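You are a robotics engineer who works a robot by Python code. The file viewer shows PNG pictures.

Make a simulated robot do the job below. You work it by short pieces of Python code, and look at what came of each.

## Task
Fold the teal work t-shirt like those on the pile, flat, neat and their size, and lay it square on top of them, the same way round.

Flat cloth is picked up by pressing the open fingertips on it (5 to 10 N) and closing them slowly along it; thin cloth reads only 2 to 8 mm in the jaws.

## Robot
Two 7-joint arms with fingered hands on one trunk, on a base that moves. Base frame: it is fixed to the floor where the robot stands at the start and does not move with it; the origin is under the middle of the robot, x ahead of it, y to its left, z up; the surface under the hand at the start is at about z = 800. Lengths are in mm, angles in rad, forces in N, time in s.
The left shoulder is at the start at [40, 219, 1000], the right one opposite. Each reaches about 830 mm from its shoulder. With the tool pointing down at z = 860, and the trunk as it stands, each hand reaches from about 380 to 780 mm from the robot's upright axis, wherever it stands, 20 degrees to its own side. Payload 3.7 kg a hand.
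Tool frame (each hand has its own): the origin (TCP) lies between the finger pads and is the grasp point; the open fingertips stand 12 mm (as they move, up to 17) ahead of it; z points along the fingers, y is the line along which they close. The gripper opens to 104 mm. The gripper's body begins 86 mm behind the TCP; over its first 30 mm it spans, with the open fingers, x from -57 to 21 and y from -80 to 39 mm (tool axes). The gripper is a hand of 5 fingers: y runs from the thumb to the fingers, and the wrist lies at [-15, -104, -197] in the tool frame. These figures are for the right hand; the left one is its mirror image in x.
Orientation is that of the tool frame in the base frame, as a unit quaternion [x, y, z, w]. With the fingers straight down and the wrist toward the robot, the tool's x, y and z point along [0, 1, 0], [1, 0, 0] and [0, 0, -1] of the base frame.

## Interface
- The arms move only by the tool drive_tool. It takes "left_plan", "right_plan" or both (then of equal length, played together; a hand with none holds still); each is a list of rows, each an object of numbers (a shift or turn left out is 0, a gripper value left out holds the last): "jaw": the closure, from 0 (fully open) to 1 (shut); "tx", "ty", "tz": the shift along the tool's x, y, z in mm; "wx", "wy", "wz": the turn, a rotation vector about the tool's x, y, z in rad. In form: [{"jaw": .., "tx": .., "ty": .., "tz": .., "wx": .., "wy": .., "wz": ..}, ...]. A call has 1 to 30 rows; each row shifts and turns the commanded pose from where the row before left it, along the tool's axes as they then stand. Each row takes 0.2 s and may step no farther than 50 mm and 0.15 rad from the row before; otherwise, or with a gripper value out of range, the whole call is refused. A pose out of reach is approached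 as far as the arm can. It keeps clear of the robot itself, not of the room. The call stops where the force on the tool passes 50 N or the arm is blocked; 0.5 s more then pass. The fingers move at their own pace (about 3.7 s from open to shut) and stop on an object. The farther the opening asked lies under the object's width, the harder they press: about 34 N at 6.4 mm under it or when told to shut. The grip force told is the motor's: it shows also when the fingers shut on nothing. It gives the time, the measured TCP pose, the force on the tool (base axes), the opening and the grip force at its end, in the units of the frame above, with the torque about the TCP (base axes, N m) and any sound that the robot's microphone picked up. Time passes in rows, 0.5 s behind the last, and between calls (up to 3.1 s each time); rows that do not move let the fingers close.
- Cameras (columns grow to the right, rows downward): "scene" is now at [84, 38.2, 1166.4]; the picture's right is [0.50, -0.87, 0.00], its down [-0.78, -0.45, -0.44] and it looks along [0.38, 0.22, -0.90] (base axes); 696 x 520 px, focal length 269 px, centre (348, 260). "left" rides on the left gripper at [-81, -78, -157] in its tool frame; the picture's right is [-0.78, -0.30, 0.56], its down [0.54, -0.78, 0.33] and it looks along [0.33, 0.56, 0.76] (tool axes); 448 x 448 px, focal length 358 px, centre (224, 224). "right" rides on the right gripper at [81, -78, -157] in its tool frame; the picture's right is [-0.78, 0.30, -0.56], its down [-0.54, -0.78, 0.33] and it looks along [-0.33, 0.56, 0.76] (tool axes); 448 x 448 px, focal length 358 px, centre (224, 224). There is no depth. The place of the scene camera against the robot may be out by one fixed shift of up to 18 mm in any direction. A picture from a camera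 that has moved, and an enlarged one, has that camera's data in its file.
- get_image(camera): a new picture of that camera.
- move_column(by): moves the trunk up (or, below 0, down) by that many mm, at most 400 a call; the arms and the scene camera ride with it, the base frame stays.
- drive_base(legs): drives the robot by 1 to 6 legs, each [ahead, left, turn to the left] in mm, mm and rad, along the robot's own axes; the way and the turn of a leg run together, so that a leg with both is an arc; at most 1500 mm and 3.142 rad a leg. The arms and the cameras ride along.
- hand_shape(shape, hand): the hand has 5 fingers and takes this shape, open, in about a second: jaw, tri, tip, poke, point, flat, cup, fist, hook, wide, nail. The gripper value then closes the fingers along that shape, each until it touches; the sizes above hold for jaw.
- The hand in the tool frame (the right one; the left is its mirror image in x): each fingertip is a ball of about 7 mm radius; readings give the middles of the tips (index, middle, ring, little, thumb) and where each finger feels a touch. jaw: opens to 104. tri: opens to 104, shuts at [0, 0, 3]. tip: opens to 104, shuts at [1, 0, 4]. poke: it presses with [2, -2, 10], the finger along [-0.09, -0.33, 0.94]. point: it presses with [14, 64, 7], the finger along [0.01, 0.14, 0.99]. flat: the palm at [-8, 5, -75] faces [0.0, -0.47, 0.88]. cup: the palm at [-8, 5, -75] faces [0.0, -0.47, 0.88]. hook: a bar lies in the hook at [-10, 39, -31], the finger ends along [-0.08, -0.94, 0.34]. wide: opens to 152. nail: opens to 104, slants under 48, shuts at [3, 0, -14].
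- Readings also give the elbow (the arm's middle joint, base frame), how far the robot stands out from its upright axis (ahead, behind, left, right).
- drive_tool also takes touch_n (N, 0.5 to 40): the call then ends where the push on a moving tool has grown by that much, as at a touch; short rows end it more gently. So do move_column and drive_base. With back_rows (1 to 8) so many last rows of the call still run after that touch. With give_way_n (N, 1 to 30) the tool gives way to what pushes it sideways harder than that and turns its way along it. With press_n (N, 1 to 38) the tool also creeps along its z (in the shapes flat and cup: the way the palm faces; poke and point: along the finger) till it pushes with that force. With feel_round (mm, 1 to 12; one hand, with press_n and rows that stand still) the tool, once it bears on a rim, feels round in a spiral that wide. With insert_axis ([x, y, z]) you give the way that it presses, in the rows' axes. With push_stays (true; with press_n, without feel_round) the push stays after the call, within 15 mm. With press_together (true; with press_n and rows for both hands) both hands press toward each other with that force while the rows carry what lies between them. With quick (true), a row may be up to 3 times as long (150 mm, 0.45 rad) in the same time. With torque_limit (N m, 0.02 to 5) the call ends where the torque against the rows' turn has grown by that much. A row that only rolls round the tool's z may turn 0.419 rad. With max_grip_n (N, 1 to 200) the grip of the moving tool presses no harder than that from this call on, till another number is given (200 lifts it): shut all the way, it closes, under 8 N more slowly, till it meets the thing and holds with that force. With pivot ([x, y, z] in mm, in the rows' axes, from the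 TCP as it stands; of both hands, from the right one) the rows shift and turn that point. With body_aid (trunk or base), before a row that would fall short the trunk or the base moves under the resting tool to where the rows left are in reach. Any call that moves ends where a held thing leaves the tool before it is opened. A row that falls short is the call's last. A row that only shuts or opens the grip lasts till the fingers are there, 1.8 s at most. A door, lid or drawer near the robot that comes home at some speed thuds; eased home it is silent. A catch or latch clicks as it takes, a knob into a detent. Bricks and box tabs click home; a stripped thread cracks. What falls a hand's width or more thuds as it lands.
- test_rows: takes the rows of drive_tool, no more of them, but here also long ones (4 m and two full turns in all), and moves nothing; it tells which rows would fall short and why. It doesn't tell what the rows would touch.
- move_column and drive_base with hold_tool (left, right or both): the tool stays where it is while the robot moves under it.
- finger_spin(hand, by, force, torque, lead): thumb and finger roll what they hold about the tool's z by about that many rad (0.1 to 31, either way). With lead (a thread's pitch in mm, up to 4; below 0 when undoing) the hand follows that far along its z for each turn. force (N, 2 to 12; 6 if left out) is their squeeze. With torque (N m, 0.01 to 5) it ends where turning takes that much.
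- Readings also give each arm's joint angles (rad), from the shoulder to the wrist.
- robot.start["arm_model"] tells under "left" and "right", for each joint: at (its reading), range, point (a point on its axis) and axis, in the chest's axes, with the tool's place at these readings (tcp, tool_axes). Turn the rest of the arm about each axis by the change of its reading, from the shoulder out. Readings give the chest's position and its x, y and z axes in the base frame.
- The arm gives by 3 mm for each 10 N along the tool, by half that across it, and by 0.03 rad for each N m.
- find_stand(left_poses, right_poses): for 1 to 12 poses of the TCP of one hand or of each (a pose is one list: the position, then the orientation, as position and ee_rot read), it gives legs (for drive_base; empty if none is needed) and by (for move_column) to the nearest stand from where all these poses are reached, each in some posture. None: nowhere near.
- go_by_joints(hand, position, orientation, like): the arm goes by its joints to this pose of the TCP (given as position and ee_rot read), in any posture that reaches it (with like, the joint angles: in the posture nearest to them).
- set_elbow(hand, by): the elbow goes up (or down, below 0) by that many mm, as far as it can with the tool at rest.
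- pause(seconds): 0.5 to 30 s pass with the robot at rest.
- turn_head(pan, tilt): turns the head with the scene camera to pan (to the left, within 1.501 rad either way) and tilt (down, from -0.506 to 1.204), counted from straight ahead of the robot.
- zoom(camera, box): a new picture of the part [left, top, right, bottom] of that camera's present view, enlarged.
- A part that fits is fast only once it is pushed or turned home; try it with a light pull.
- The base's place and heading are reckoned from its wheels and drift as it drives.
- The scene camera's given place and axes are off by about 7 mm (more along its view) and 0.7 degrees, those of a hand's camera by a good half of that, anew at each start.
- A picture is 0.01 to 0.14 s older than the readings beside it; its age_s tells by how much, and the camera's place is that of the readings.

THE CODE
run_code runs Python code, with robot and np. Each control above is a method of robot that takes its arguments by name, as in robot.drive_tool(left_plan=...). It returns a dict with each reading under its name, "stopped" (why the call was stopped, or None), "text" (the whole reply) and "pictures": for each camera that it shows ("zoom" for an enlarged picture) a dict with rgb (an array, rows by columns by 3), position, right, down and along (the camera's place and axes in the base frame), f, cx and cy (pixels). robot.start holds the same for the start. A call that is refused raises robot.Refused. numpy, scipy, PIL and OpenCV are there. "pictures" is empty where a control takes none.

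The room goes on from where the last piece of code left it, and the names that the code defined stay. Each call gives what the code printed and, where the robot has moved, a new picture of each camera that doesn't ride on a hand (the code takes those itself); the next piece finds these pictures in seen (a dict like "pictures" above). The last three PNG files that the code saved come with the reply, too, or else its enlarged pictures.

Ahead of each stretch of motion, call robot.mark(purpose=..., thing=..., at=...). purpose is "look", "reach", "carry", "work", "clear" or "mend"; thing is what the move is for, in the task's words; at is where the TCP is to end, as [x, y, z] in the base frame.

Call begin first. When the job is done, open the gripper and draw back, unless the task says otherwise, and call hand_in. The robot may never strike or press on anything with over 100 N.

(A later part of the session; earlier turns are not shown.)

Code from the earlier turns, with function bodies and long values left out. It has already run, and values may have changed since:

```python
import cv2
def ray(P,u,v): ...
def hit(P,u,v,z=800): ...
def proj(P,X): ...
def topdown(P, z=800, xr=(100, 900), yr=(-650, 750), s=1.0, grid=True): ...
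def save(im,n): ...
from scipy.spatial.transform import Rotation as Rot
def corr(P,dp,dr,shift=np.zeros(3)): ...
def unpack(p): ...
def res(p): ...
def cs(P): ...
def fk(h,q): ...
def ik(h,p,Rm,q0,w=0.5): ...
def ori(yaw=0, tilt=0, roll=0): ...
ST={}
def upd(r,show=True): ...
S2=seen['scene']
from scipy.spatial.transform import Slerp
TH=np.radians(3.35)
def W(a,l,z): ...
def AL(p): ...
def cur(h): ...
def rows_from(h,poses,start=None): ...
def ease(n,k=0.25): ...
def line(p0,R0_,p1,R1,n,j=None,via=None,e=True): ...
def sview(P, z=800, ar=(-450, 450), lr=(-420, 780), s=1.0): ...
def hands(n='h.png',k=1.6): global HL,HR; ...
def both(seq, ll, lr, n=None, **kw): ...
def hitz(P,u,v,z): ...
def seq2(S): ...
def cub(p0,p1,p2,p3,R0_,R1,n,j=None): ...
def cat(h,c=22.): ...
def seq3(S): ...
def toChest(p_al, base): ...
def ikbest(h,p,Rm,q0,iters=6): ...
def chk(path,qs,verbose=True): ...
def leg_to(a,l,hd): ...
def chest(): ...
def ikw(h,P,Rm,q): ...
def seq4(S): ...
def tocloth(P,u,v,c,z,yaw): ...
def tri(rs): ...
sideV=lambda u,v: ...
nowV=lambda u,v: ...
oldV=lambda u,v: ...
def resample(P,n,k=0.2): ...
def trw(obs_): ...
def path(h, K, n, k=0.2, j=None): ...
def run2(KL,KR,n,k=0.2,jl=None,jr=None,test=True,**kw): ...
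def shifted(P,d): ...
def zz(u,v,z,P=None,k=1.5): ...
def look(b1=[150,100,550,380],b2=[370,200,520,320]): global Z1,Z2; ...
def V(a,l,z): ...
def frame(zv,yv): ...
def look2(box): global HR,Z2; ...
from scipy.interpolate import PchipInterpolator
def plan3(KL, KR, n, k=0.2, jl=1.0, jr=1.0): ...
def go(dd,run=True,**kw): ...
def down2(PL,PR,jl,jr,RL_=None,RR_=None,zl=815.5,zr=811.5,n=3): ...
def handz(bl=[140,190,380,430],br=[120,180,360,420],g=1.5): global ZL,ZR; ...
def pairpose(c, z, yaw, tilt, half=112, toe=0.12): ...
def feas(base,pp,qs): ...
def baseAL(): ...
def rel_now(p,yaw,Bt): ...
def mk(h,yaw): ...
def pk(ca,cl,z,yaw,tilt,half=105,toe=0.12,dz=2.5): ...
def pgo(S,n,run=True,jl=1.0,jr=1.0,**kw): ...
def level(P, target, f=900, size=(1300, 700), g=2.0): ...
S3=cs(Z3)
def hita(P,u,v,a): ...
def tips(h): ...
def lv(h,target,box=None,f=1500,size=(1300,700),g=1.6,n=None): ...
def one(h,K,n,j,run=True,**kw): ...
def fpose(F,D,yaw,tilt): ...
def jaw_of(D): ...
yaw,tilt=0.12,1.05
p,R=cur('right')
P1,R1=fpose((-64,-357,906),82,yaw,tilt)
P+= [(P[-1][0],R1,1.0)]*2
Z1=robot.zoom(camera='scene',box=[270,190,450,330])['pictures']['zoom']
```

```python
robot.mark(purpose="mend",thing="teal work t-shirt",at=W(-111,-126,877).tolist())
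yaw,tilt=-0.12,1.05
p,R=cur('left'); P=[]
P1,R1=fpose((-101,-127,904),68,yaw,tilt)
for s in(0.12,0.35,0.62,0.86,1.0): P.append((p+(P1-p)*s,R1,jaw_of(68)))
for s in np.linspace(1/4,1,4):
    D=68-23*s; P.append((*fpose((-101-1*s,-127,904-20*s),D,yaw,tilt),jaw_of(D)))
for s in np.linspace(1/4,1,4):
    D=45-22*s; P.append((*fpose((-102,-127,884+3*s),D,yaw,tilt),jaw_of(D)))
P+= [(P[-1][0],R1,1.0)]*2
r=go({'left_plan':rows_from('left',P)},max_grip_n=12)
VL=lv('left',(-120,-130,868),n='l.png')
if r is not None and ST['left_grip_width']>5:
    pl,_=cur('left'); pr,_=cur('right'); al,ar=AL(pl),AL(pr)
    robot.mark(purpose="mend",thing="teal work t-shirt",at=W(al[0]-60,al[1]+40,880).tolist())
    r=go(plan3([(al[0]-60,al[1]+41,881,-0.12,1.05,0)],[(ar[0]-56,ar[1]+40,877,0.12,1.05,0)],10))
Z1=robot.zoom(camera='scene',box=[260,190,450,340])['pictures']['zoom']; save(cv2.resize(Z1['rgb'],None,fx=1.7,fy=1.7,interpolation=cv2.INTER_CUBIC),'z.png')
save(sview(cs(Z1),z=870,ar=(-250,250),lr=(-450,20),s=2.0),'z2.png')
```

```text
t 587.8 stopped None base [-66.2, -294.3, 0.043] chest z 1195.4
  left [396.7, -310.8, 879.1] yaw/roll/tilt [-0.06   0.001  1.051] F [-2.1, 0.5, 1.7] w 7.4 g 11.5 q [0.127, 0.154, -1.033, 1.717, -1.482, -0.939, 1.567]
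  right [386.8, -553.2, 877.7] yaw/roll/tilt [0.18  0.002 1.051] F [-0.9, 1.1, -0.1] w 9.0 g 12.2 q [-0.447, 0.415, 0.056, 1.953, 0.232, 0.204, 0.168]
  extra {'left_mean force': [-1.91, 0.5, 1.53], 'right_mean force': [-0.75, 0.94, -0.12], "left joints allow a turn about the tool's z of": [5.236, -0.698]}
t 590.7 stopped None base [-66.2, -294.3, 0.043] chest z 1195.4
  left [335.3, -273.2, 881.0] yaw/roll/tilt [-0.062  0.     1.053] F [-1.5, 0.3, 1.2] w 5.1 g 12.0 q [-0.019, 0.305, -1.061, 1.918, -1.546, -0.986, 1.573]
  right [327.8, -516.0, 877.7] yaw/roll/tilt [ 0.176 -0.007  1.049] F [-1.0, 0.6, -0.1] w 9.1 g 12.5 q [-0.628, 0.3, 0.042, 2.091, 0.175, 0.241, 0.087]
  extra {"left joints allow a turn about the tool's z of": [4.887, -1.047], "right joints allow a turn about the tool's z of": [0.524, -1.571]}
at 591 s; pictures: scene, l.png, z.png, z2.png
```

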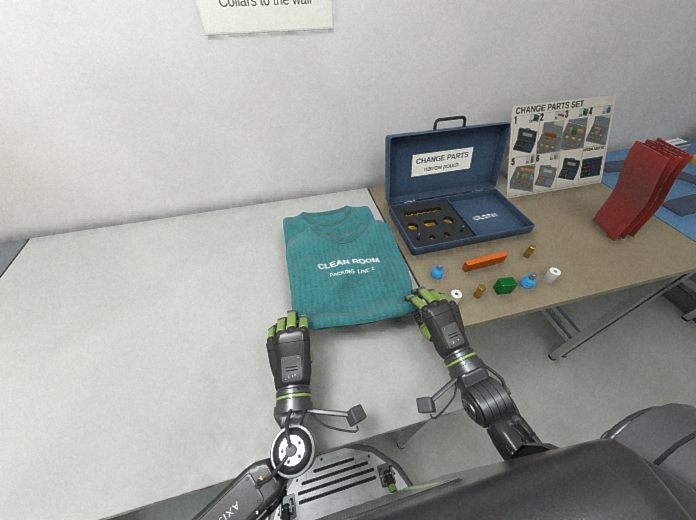

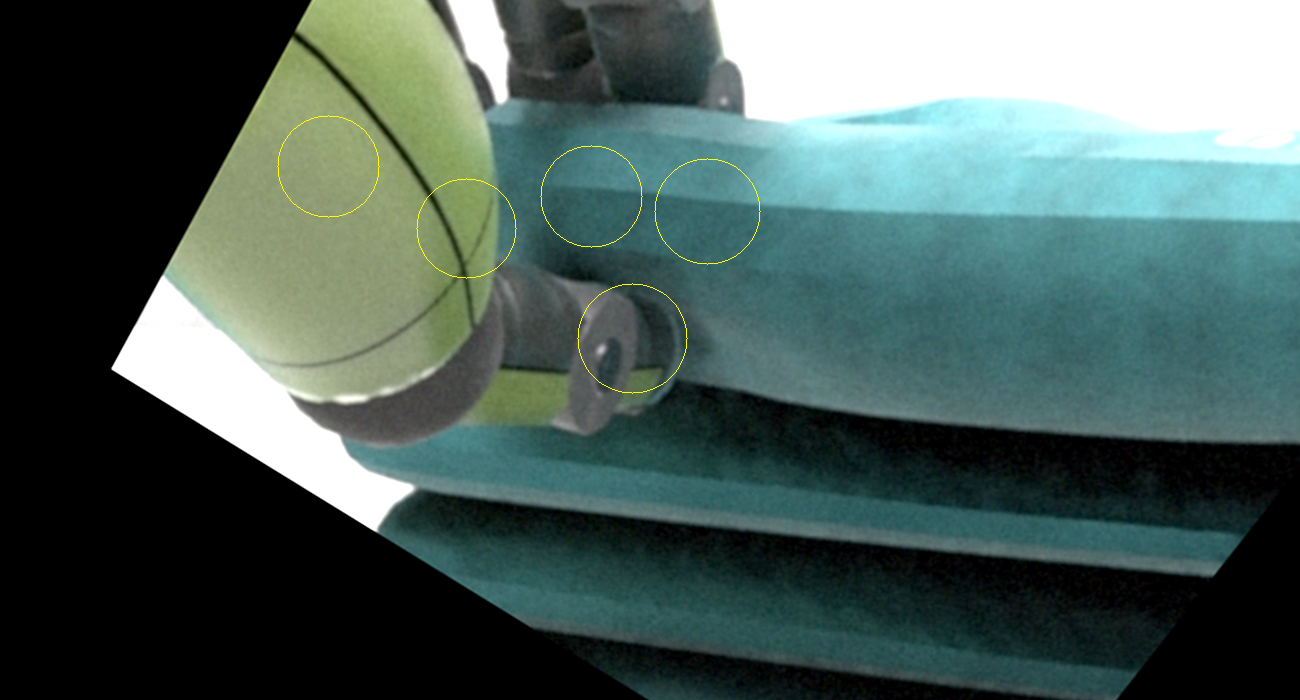

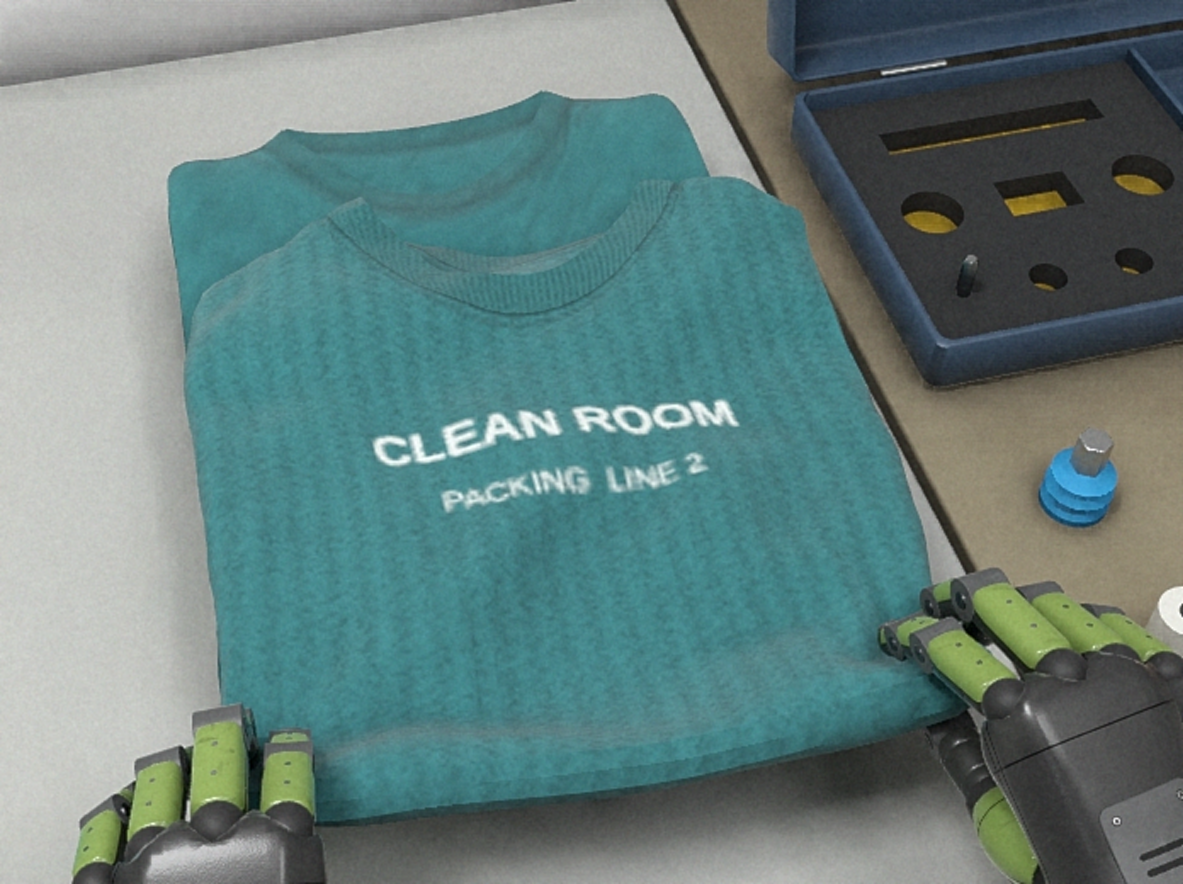

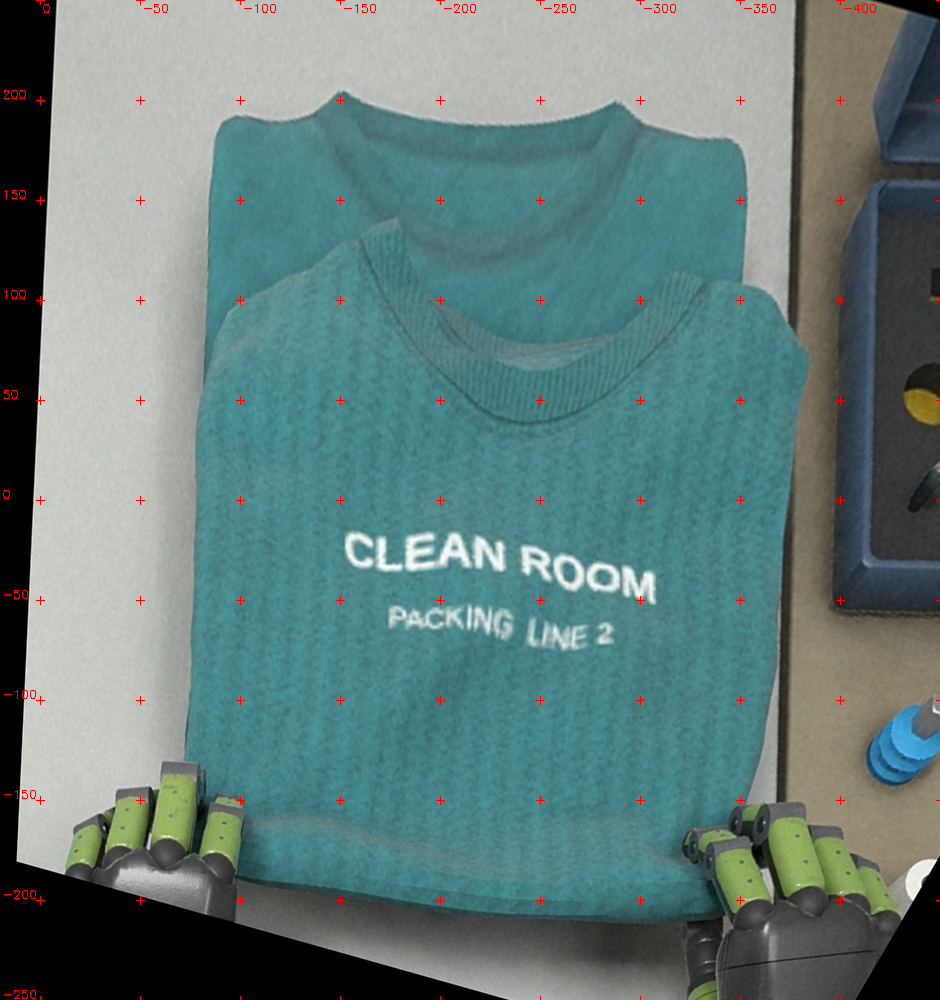

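```python
Z2=robot.zoom(camera='scene',box=[275,200,395,270])['pictures']['zoom']
im=(255*np.clip(Z2['rgb']/255*1.5,0,1)).astype(np.uint8); save(cv2.resize(im,None,fx=2,fy=2,interpolation=cv2.INTER_CUBIC),'z.png')
hands()
ZR=robot.zoom(camera='right',box=[0,60,300,360])['pictures']['zoom']
ZL=robot.zoom(camera='left',box=[148,60,448,360])['pictures']['zoom']
imR,VR=level(ZR,(50,-270,880),f=1500,size=(1300,400),g=1.6)
imL,VL=level(ZL,(50,-160,880),f=1500,size=(1300,400),g=1.6)
save(np.vstack([imL,imR]),'r.png')
print(AL(VR['position']),VR['position'][2],AL(VL['position']),VL['position'][2])
```

```text
[-375.286 -266.025] 888.3 [-353.371 -144.898] 891.8
at 591 s; pictures: z.png, h.png, r.png
```

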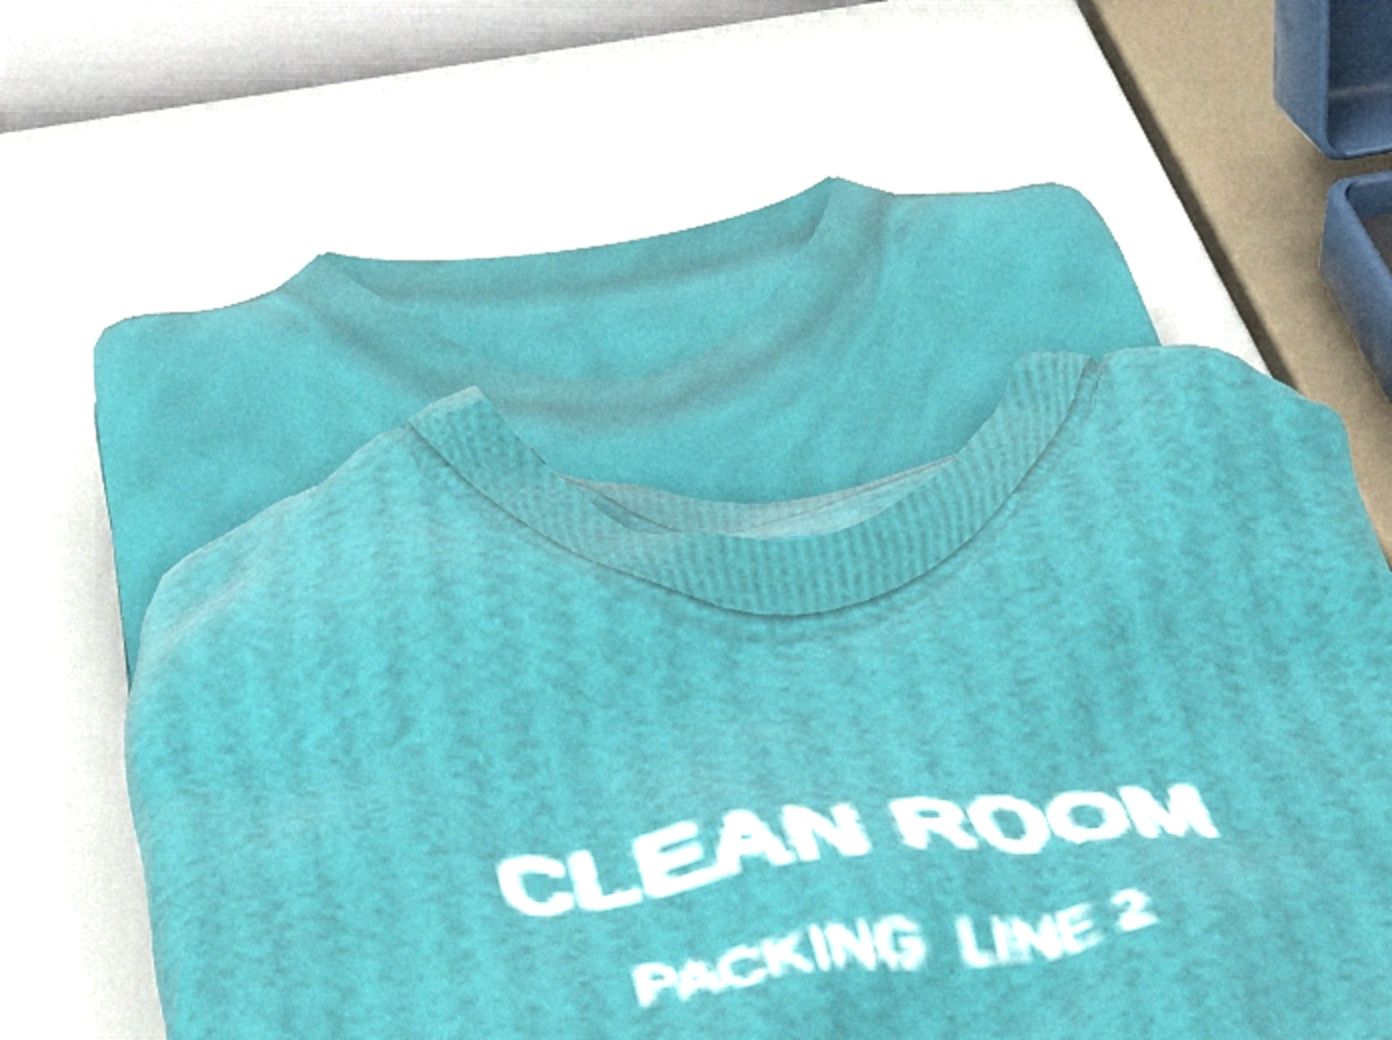

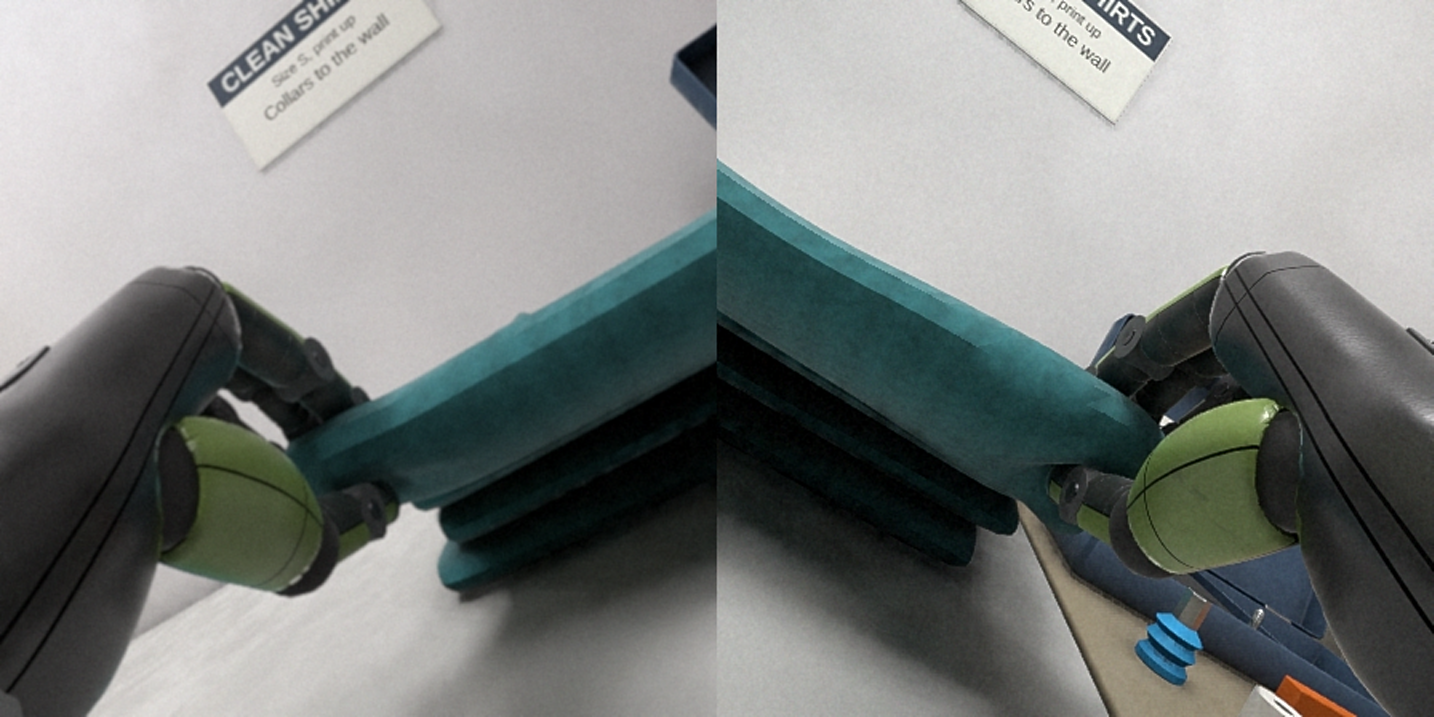

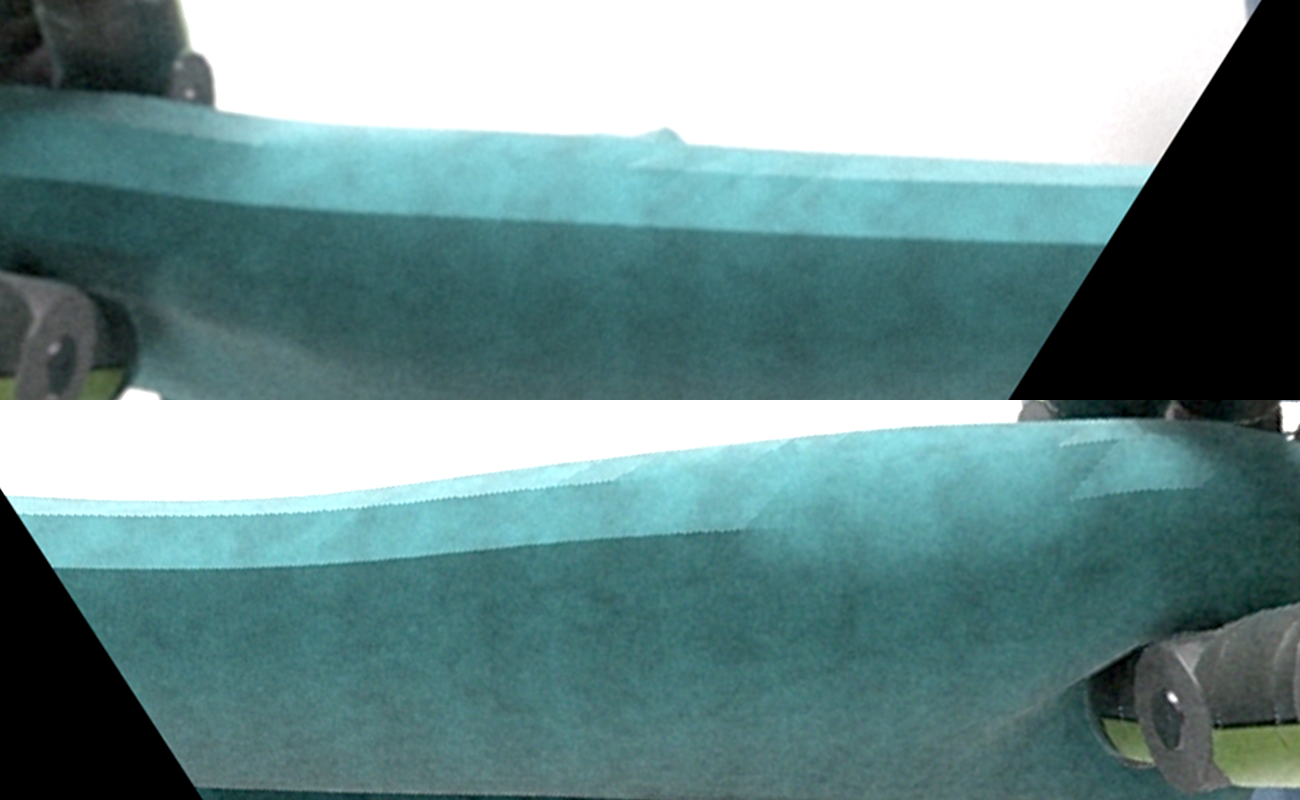

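```python
robot.mark(purpose="mend",thing="teal work t-shirt",at=W(-84,-88,891).tolist())
r=go(plan3([(-150,-86,890,-0.10,1.04,0),(-84,-88,891,-0.07,1.02,0)],[(-164,-329,886,0.14,1.04,0),(-88,-331,887,0.17,1.02,0)],12))
def rep(box=[260,180,450,330],z=870,ar=(-200,300)):
    global Z1
    hands()
    Z1=robot.zoom(camera='scene',box=box)['pictures']['zoom']; save(cv2.resize(Z1['rgb'],None,fx=1.7,fy=1.7,interpolation=cv2.INTER_CUBIC),'z.png')
    save(sview(cs(Z1),z=z,ar=ar,lr=(-450,20),s=2.0),'z2.png')
rep()
```

```text
t 593.5 stopped None base [-66.2, -294.3, 0.043] chest z 1195.8
  left [420.6, -271.6, 890.8] yaw/roll/tilt [-0.013 -0.006  1.02 ] F [-3.1, 0.3, 2.2] w 5.1 g 11.8 q [0.147, 0.201, -0.951, 1.782, -1.353, -0.918, 1.485]
  right [430.8, -514.6, 887.0] yaw/roll/tilt [0.229 0.006 1.018] F [-3.5, 0.7, 2.8] w 8.6 g 12.4 q [-0.271, 0.412, -0.047, 1.922, 0.227, 0.058, 0.161]
  extra {"left joints allow a turn about the tool's z of": [3.84, -0.698], "right joints allow a turn about the tool's z of": [0.524, -4.712]}
at 594 s; pictures: scene, h.png, z.png, z2.png
```

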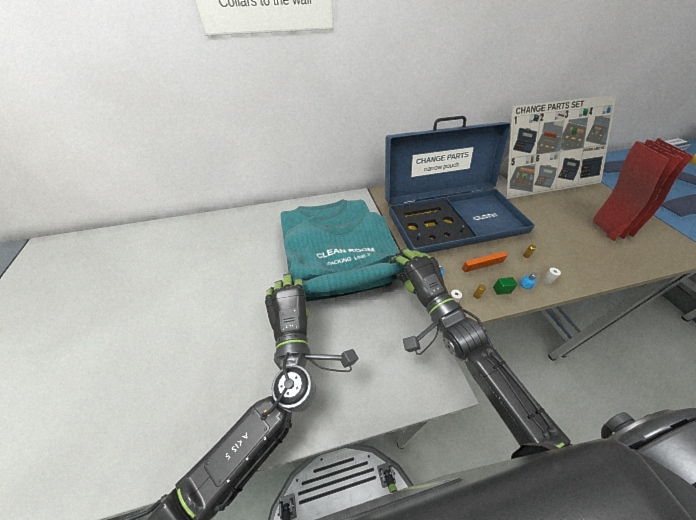

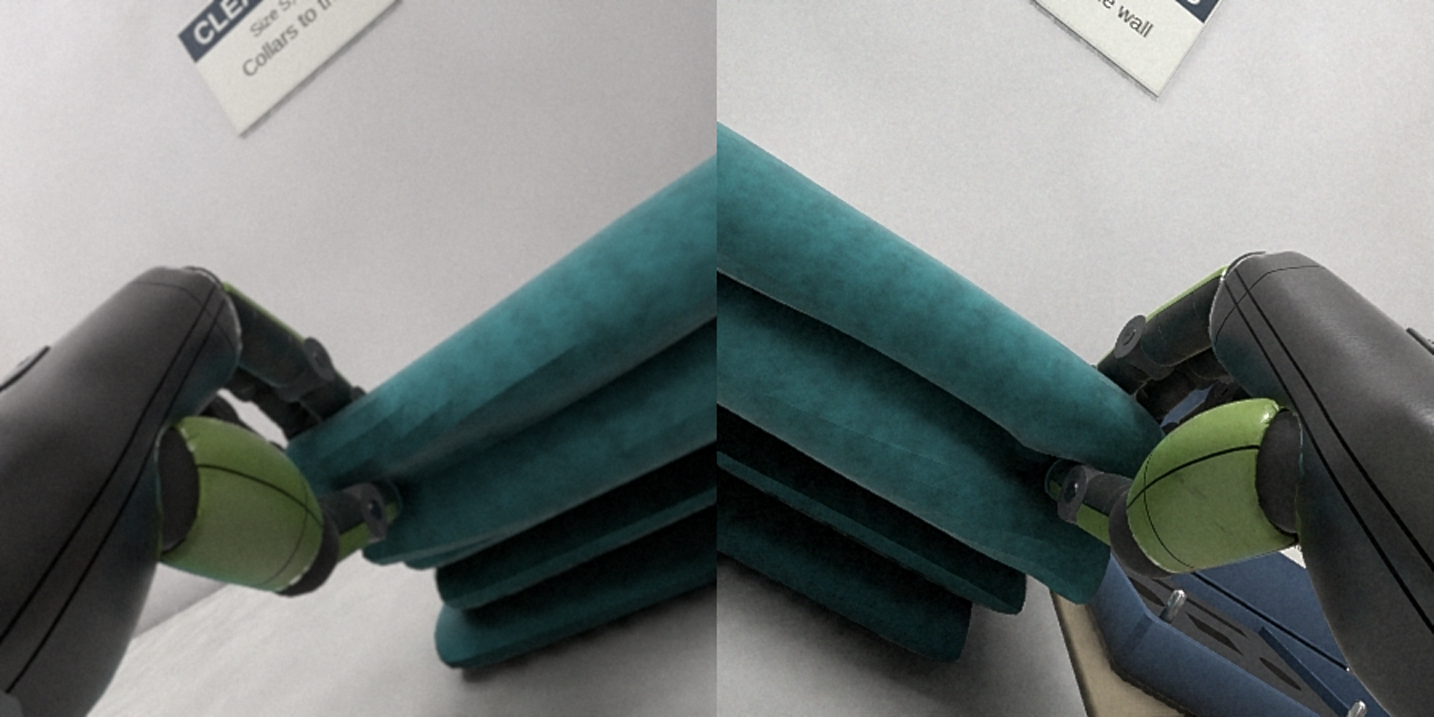

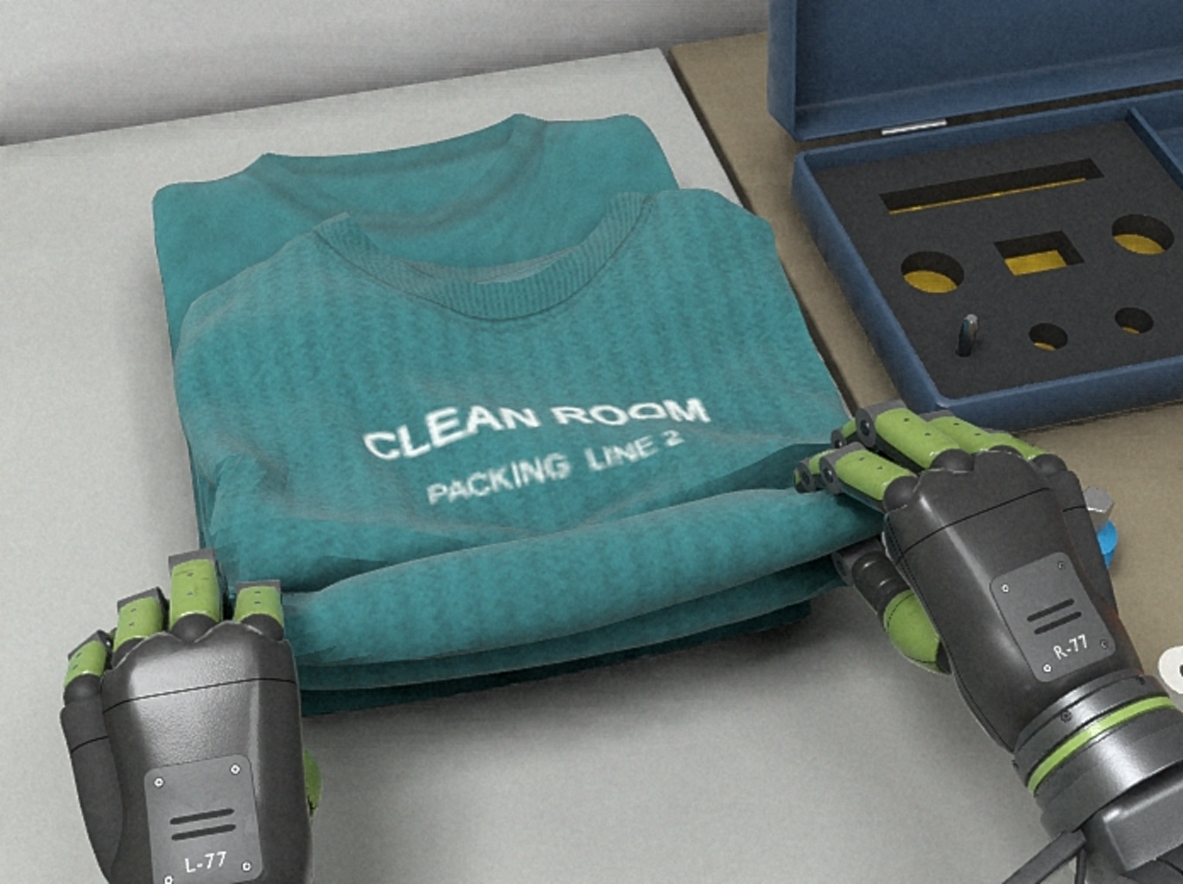

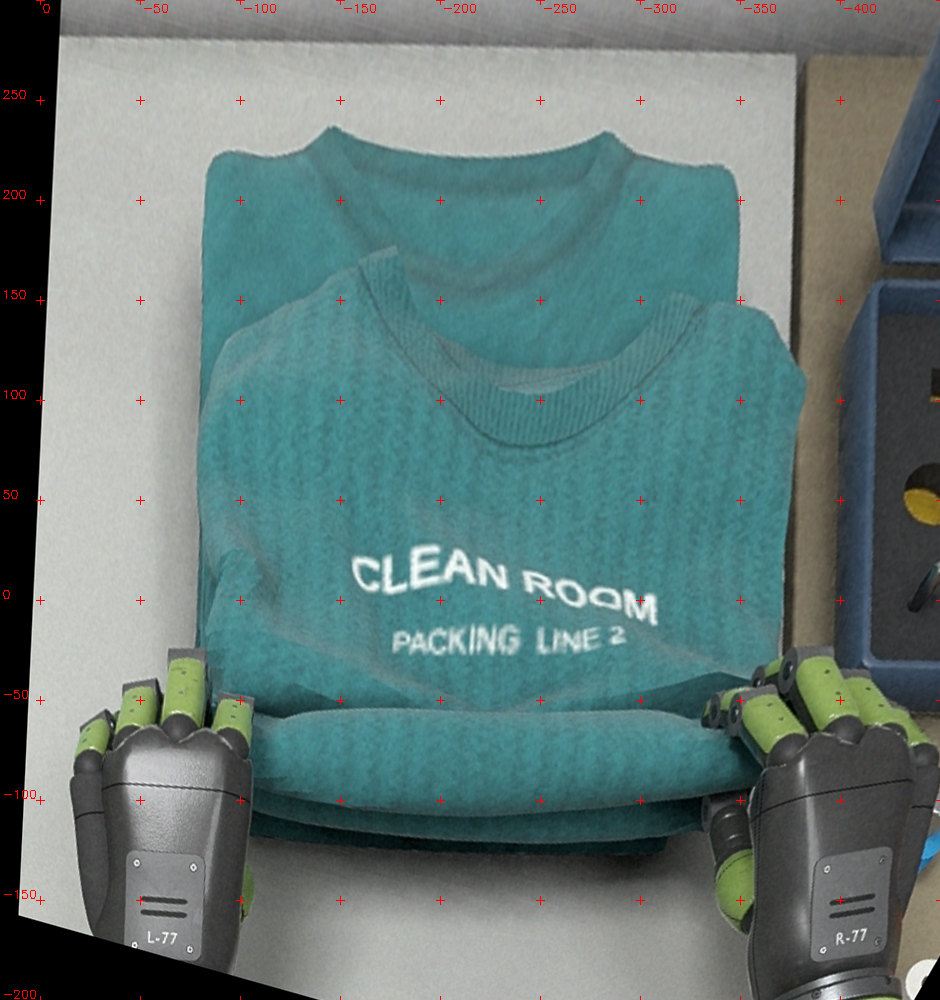

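```python
A=sview(cs(Z1),z=855,ar=(-200,320),lr=(-450,20),s=1.5)
B=sview(S3,z=855,ar=(-200,320),lr=(-450,20),s=1.5)
Cc=sview(cs(Z2),z=855,ar=(-200,320),lr=(-450,20),s=1.5)
save(np.hstack([Cc,A]),'z2.png')
Zf=robot.zoom(camera='scene',box=[220,150,500,360])['pictures']['zoom']
A=sview(cs(Zf),z=800,ar=(-300,450),lr=(-560,60),s=1.1)
B=sview(cs(S2),z=800,ar=(-300,450),lr=(-560,60),s=1.1)
save(np.hstack([B,A]),'z.png')
print(AL(cs(Zf)['position']),cs(Zf)['position'][2],AL(cs(S2)['position']),cs(S2)['position'][2])
ZR=robot.zoom(camera='right',box=[0,150,290,440])['pictures']['zoom']
ZL=robot.zoom(camera='left',box=[158,150,448,440])['pictures']['zoom']
imR,VR=level(ZR,(-90,-300,855),f=1100,size=(1000,600),g=2.2)
imL,VL=level(ZL,(-90,-120,855),f=1100,size=(1000,600),g=2.2)
save(np.hstack([imL,imR]),'r.png')
```

```text
[-465.075 -108.866] 1390.873405255116 [-431.927  330.439] 1304.727583766184
at 594 s; pictures: z2.png, z.png, r.png
```

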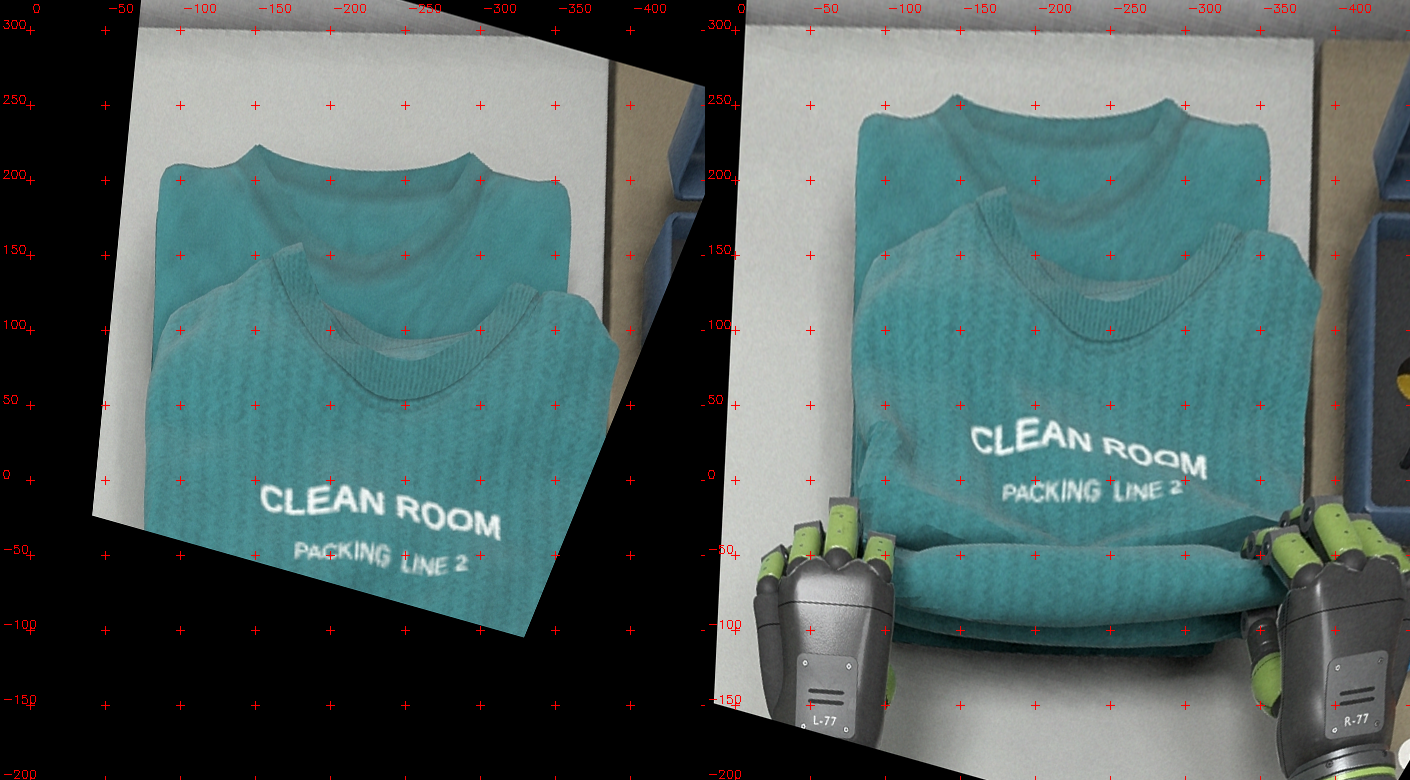

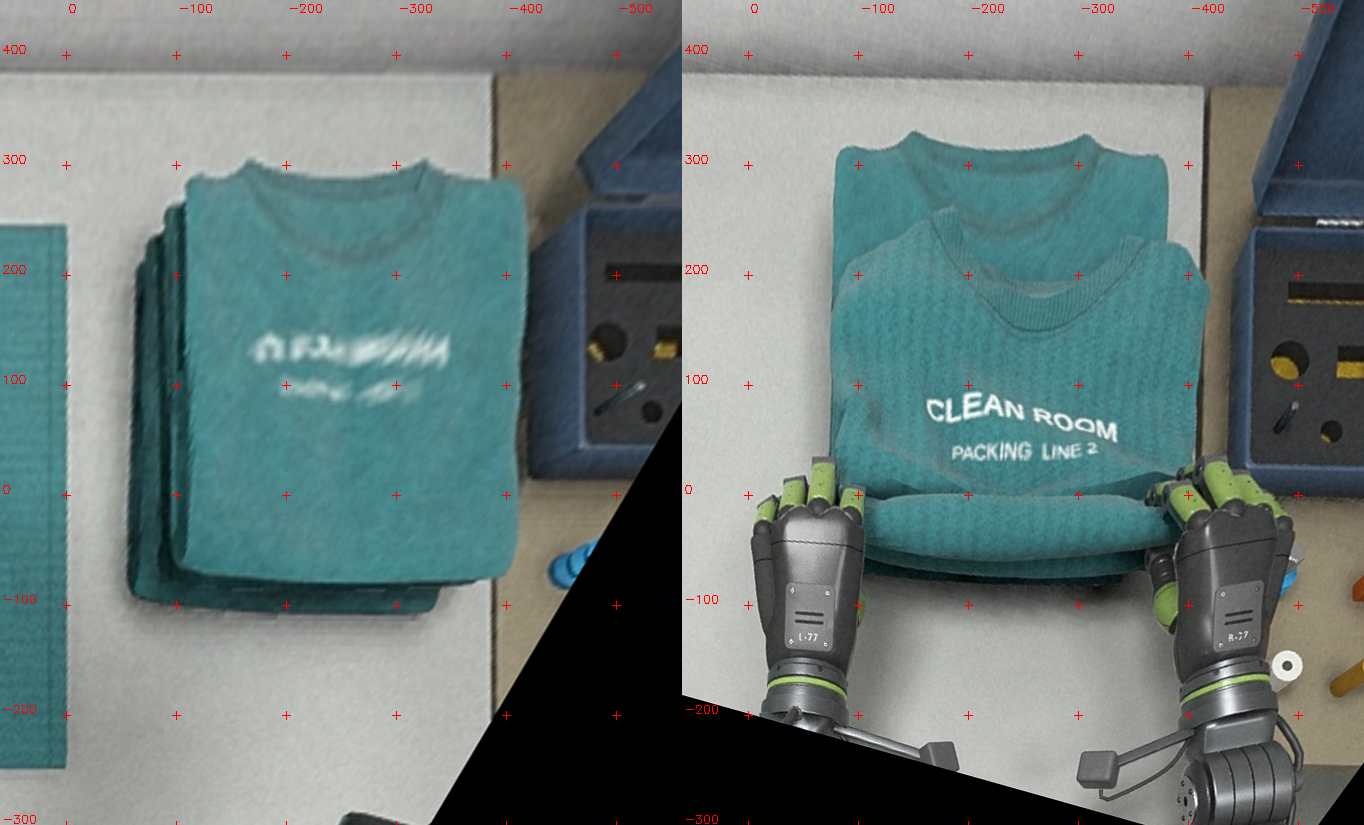

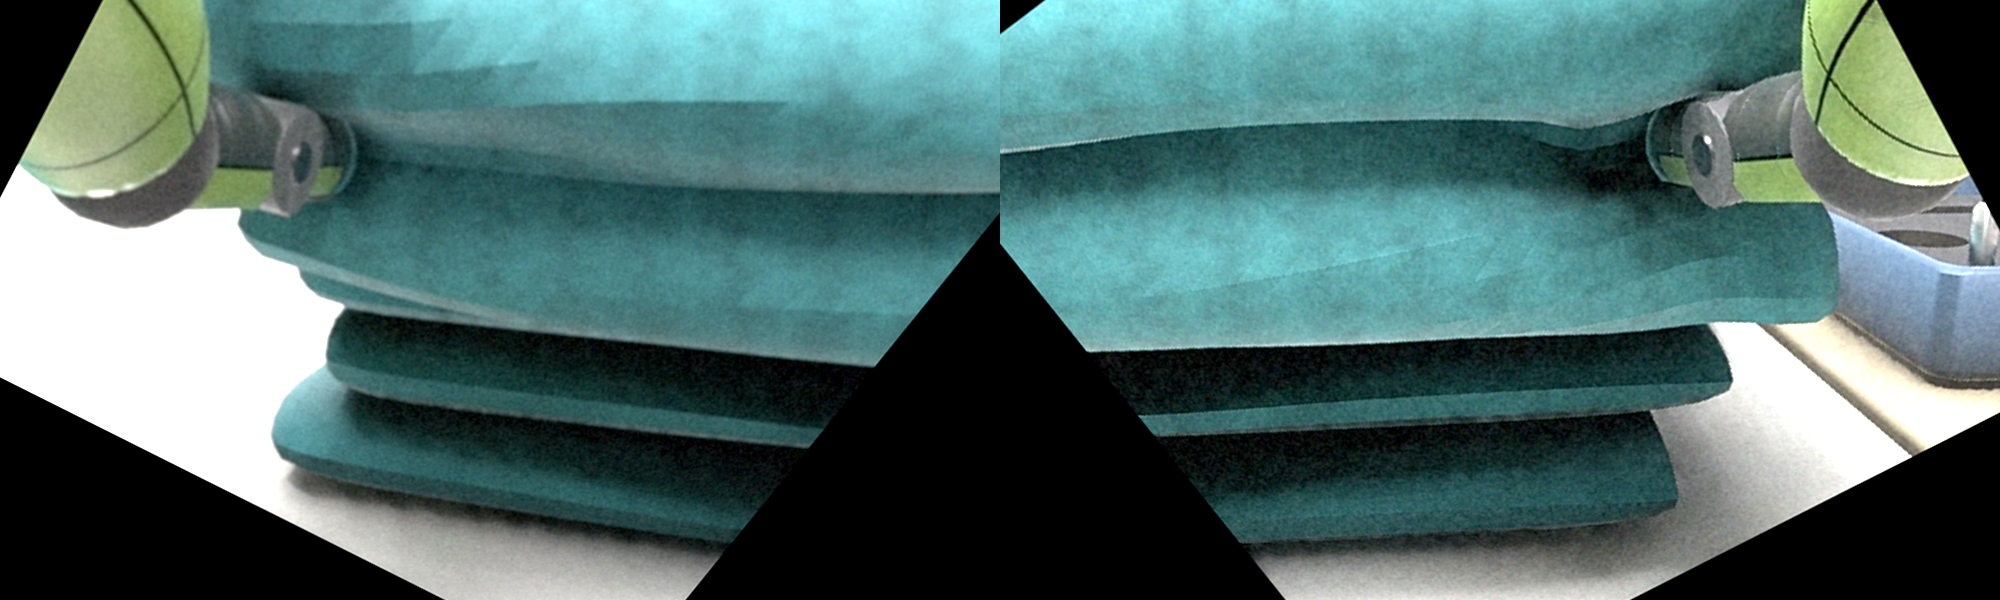

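```python
robot.mark(purpose="mend",thing="teal work t-shirt",at=W(-142,-85,884).tolist())
r=go(plan3([(-112,-86,896,-0.10,1.04,0),(-142,-85,884,-0.12,1.05,0)],[(-120,-329,892,0.14,1.04,0),(-158,-328,880,0.12,1.05,0)],9))
rep()
```

```text
t 595.8 stopped None base [-66.2, -294.3, 0.043] chest z 1195.6
  left [363.7, -270.5, 884.2] yaw/roll/tilt [-0.061  0.003  1.053] F [-1.3, 0.5, 1.3] w 5.1 g 12.0 q [0.044, 0.293, -1.031, 1.883, -1.485, -0.955, 1.562]
  right [362.0, -514.4, 879.2] yaw/roll/tilt [ 0.181 -0.006  1.047] F [-0.8, 0.7, 0.0] w 8.3 g 11.3 q [-0.511, 0.312, 0.021, 2.042, 0.176, 0.178, 0.101]
  extra {"left joints allow a turn about the tool's z of": [5.061, -1.047], "right joints allow a turn about the tool's z of": [0.524, -1.571]}
at 596 s; pictures: scene, h.png, z.png, z2.png
```

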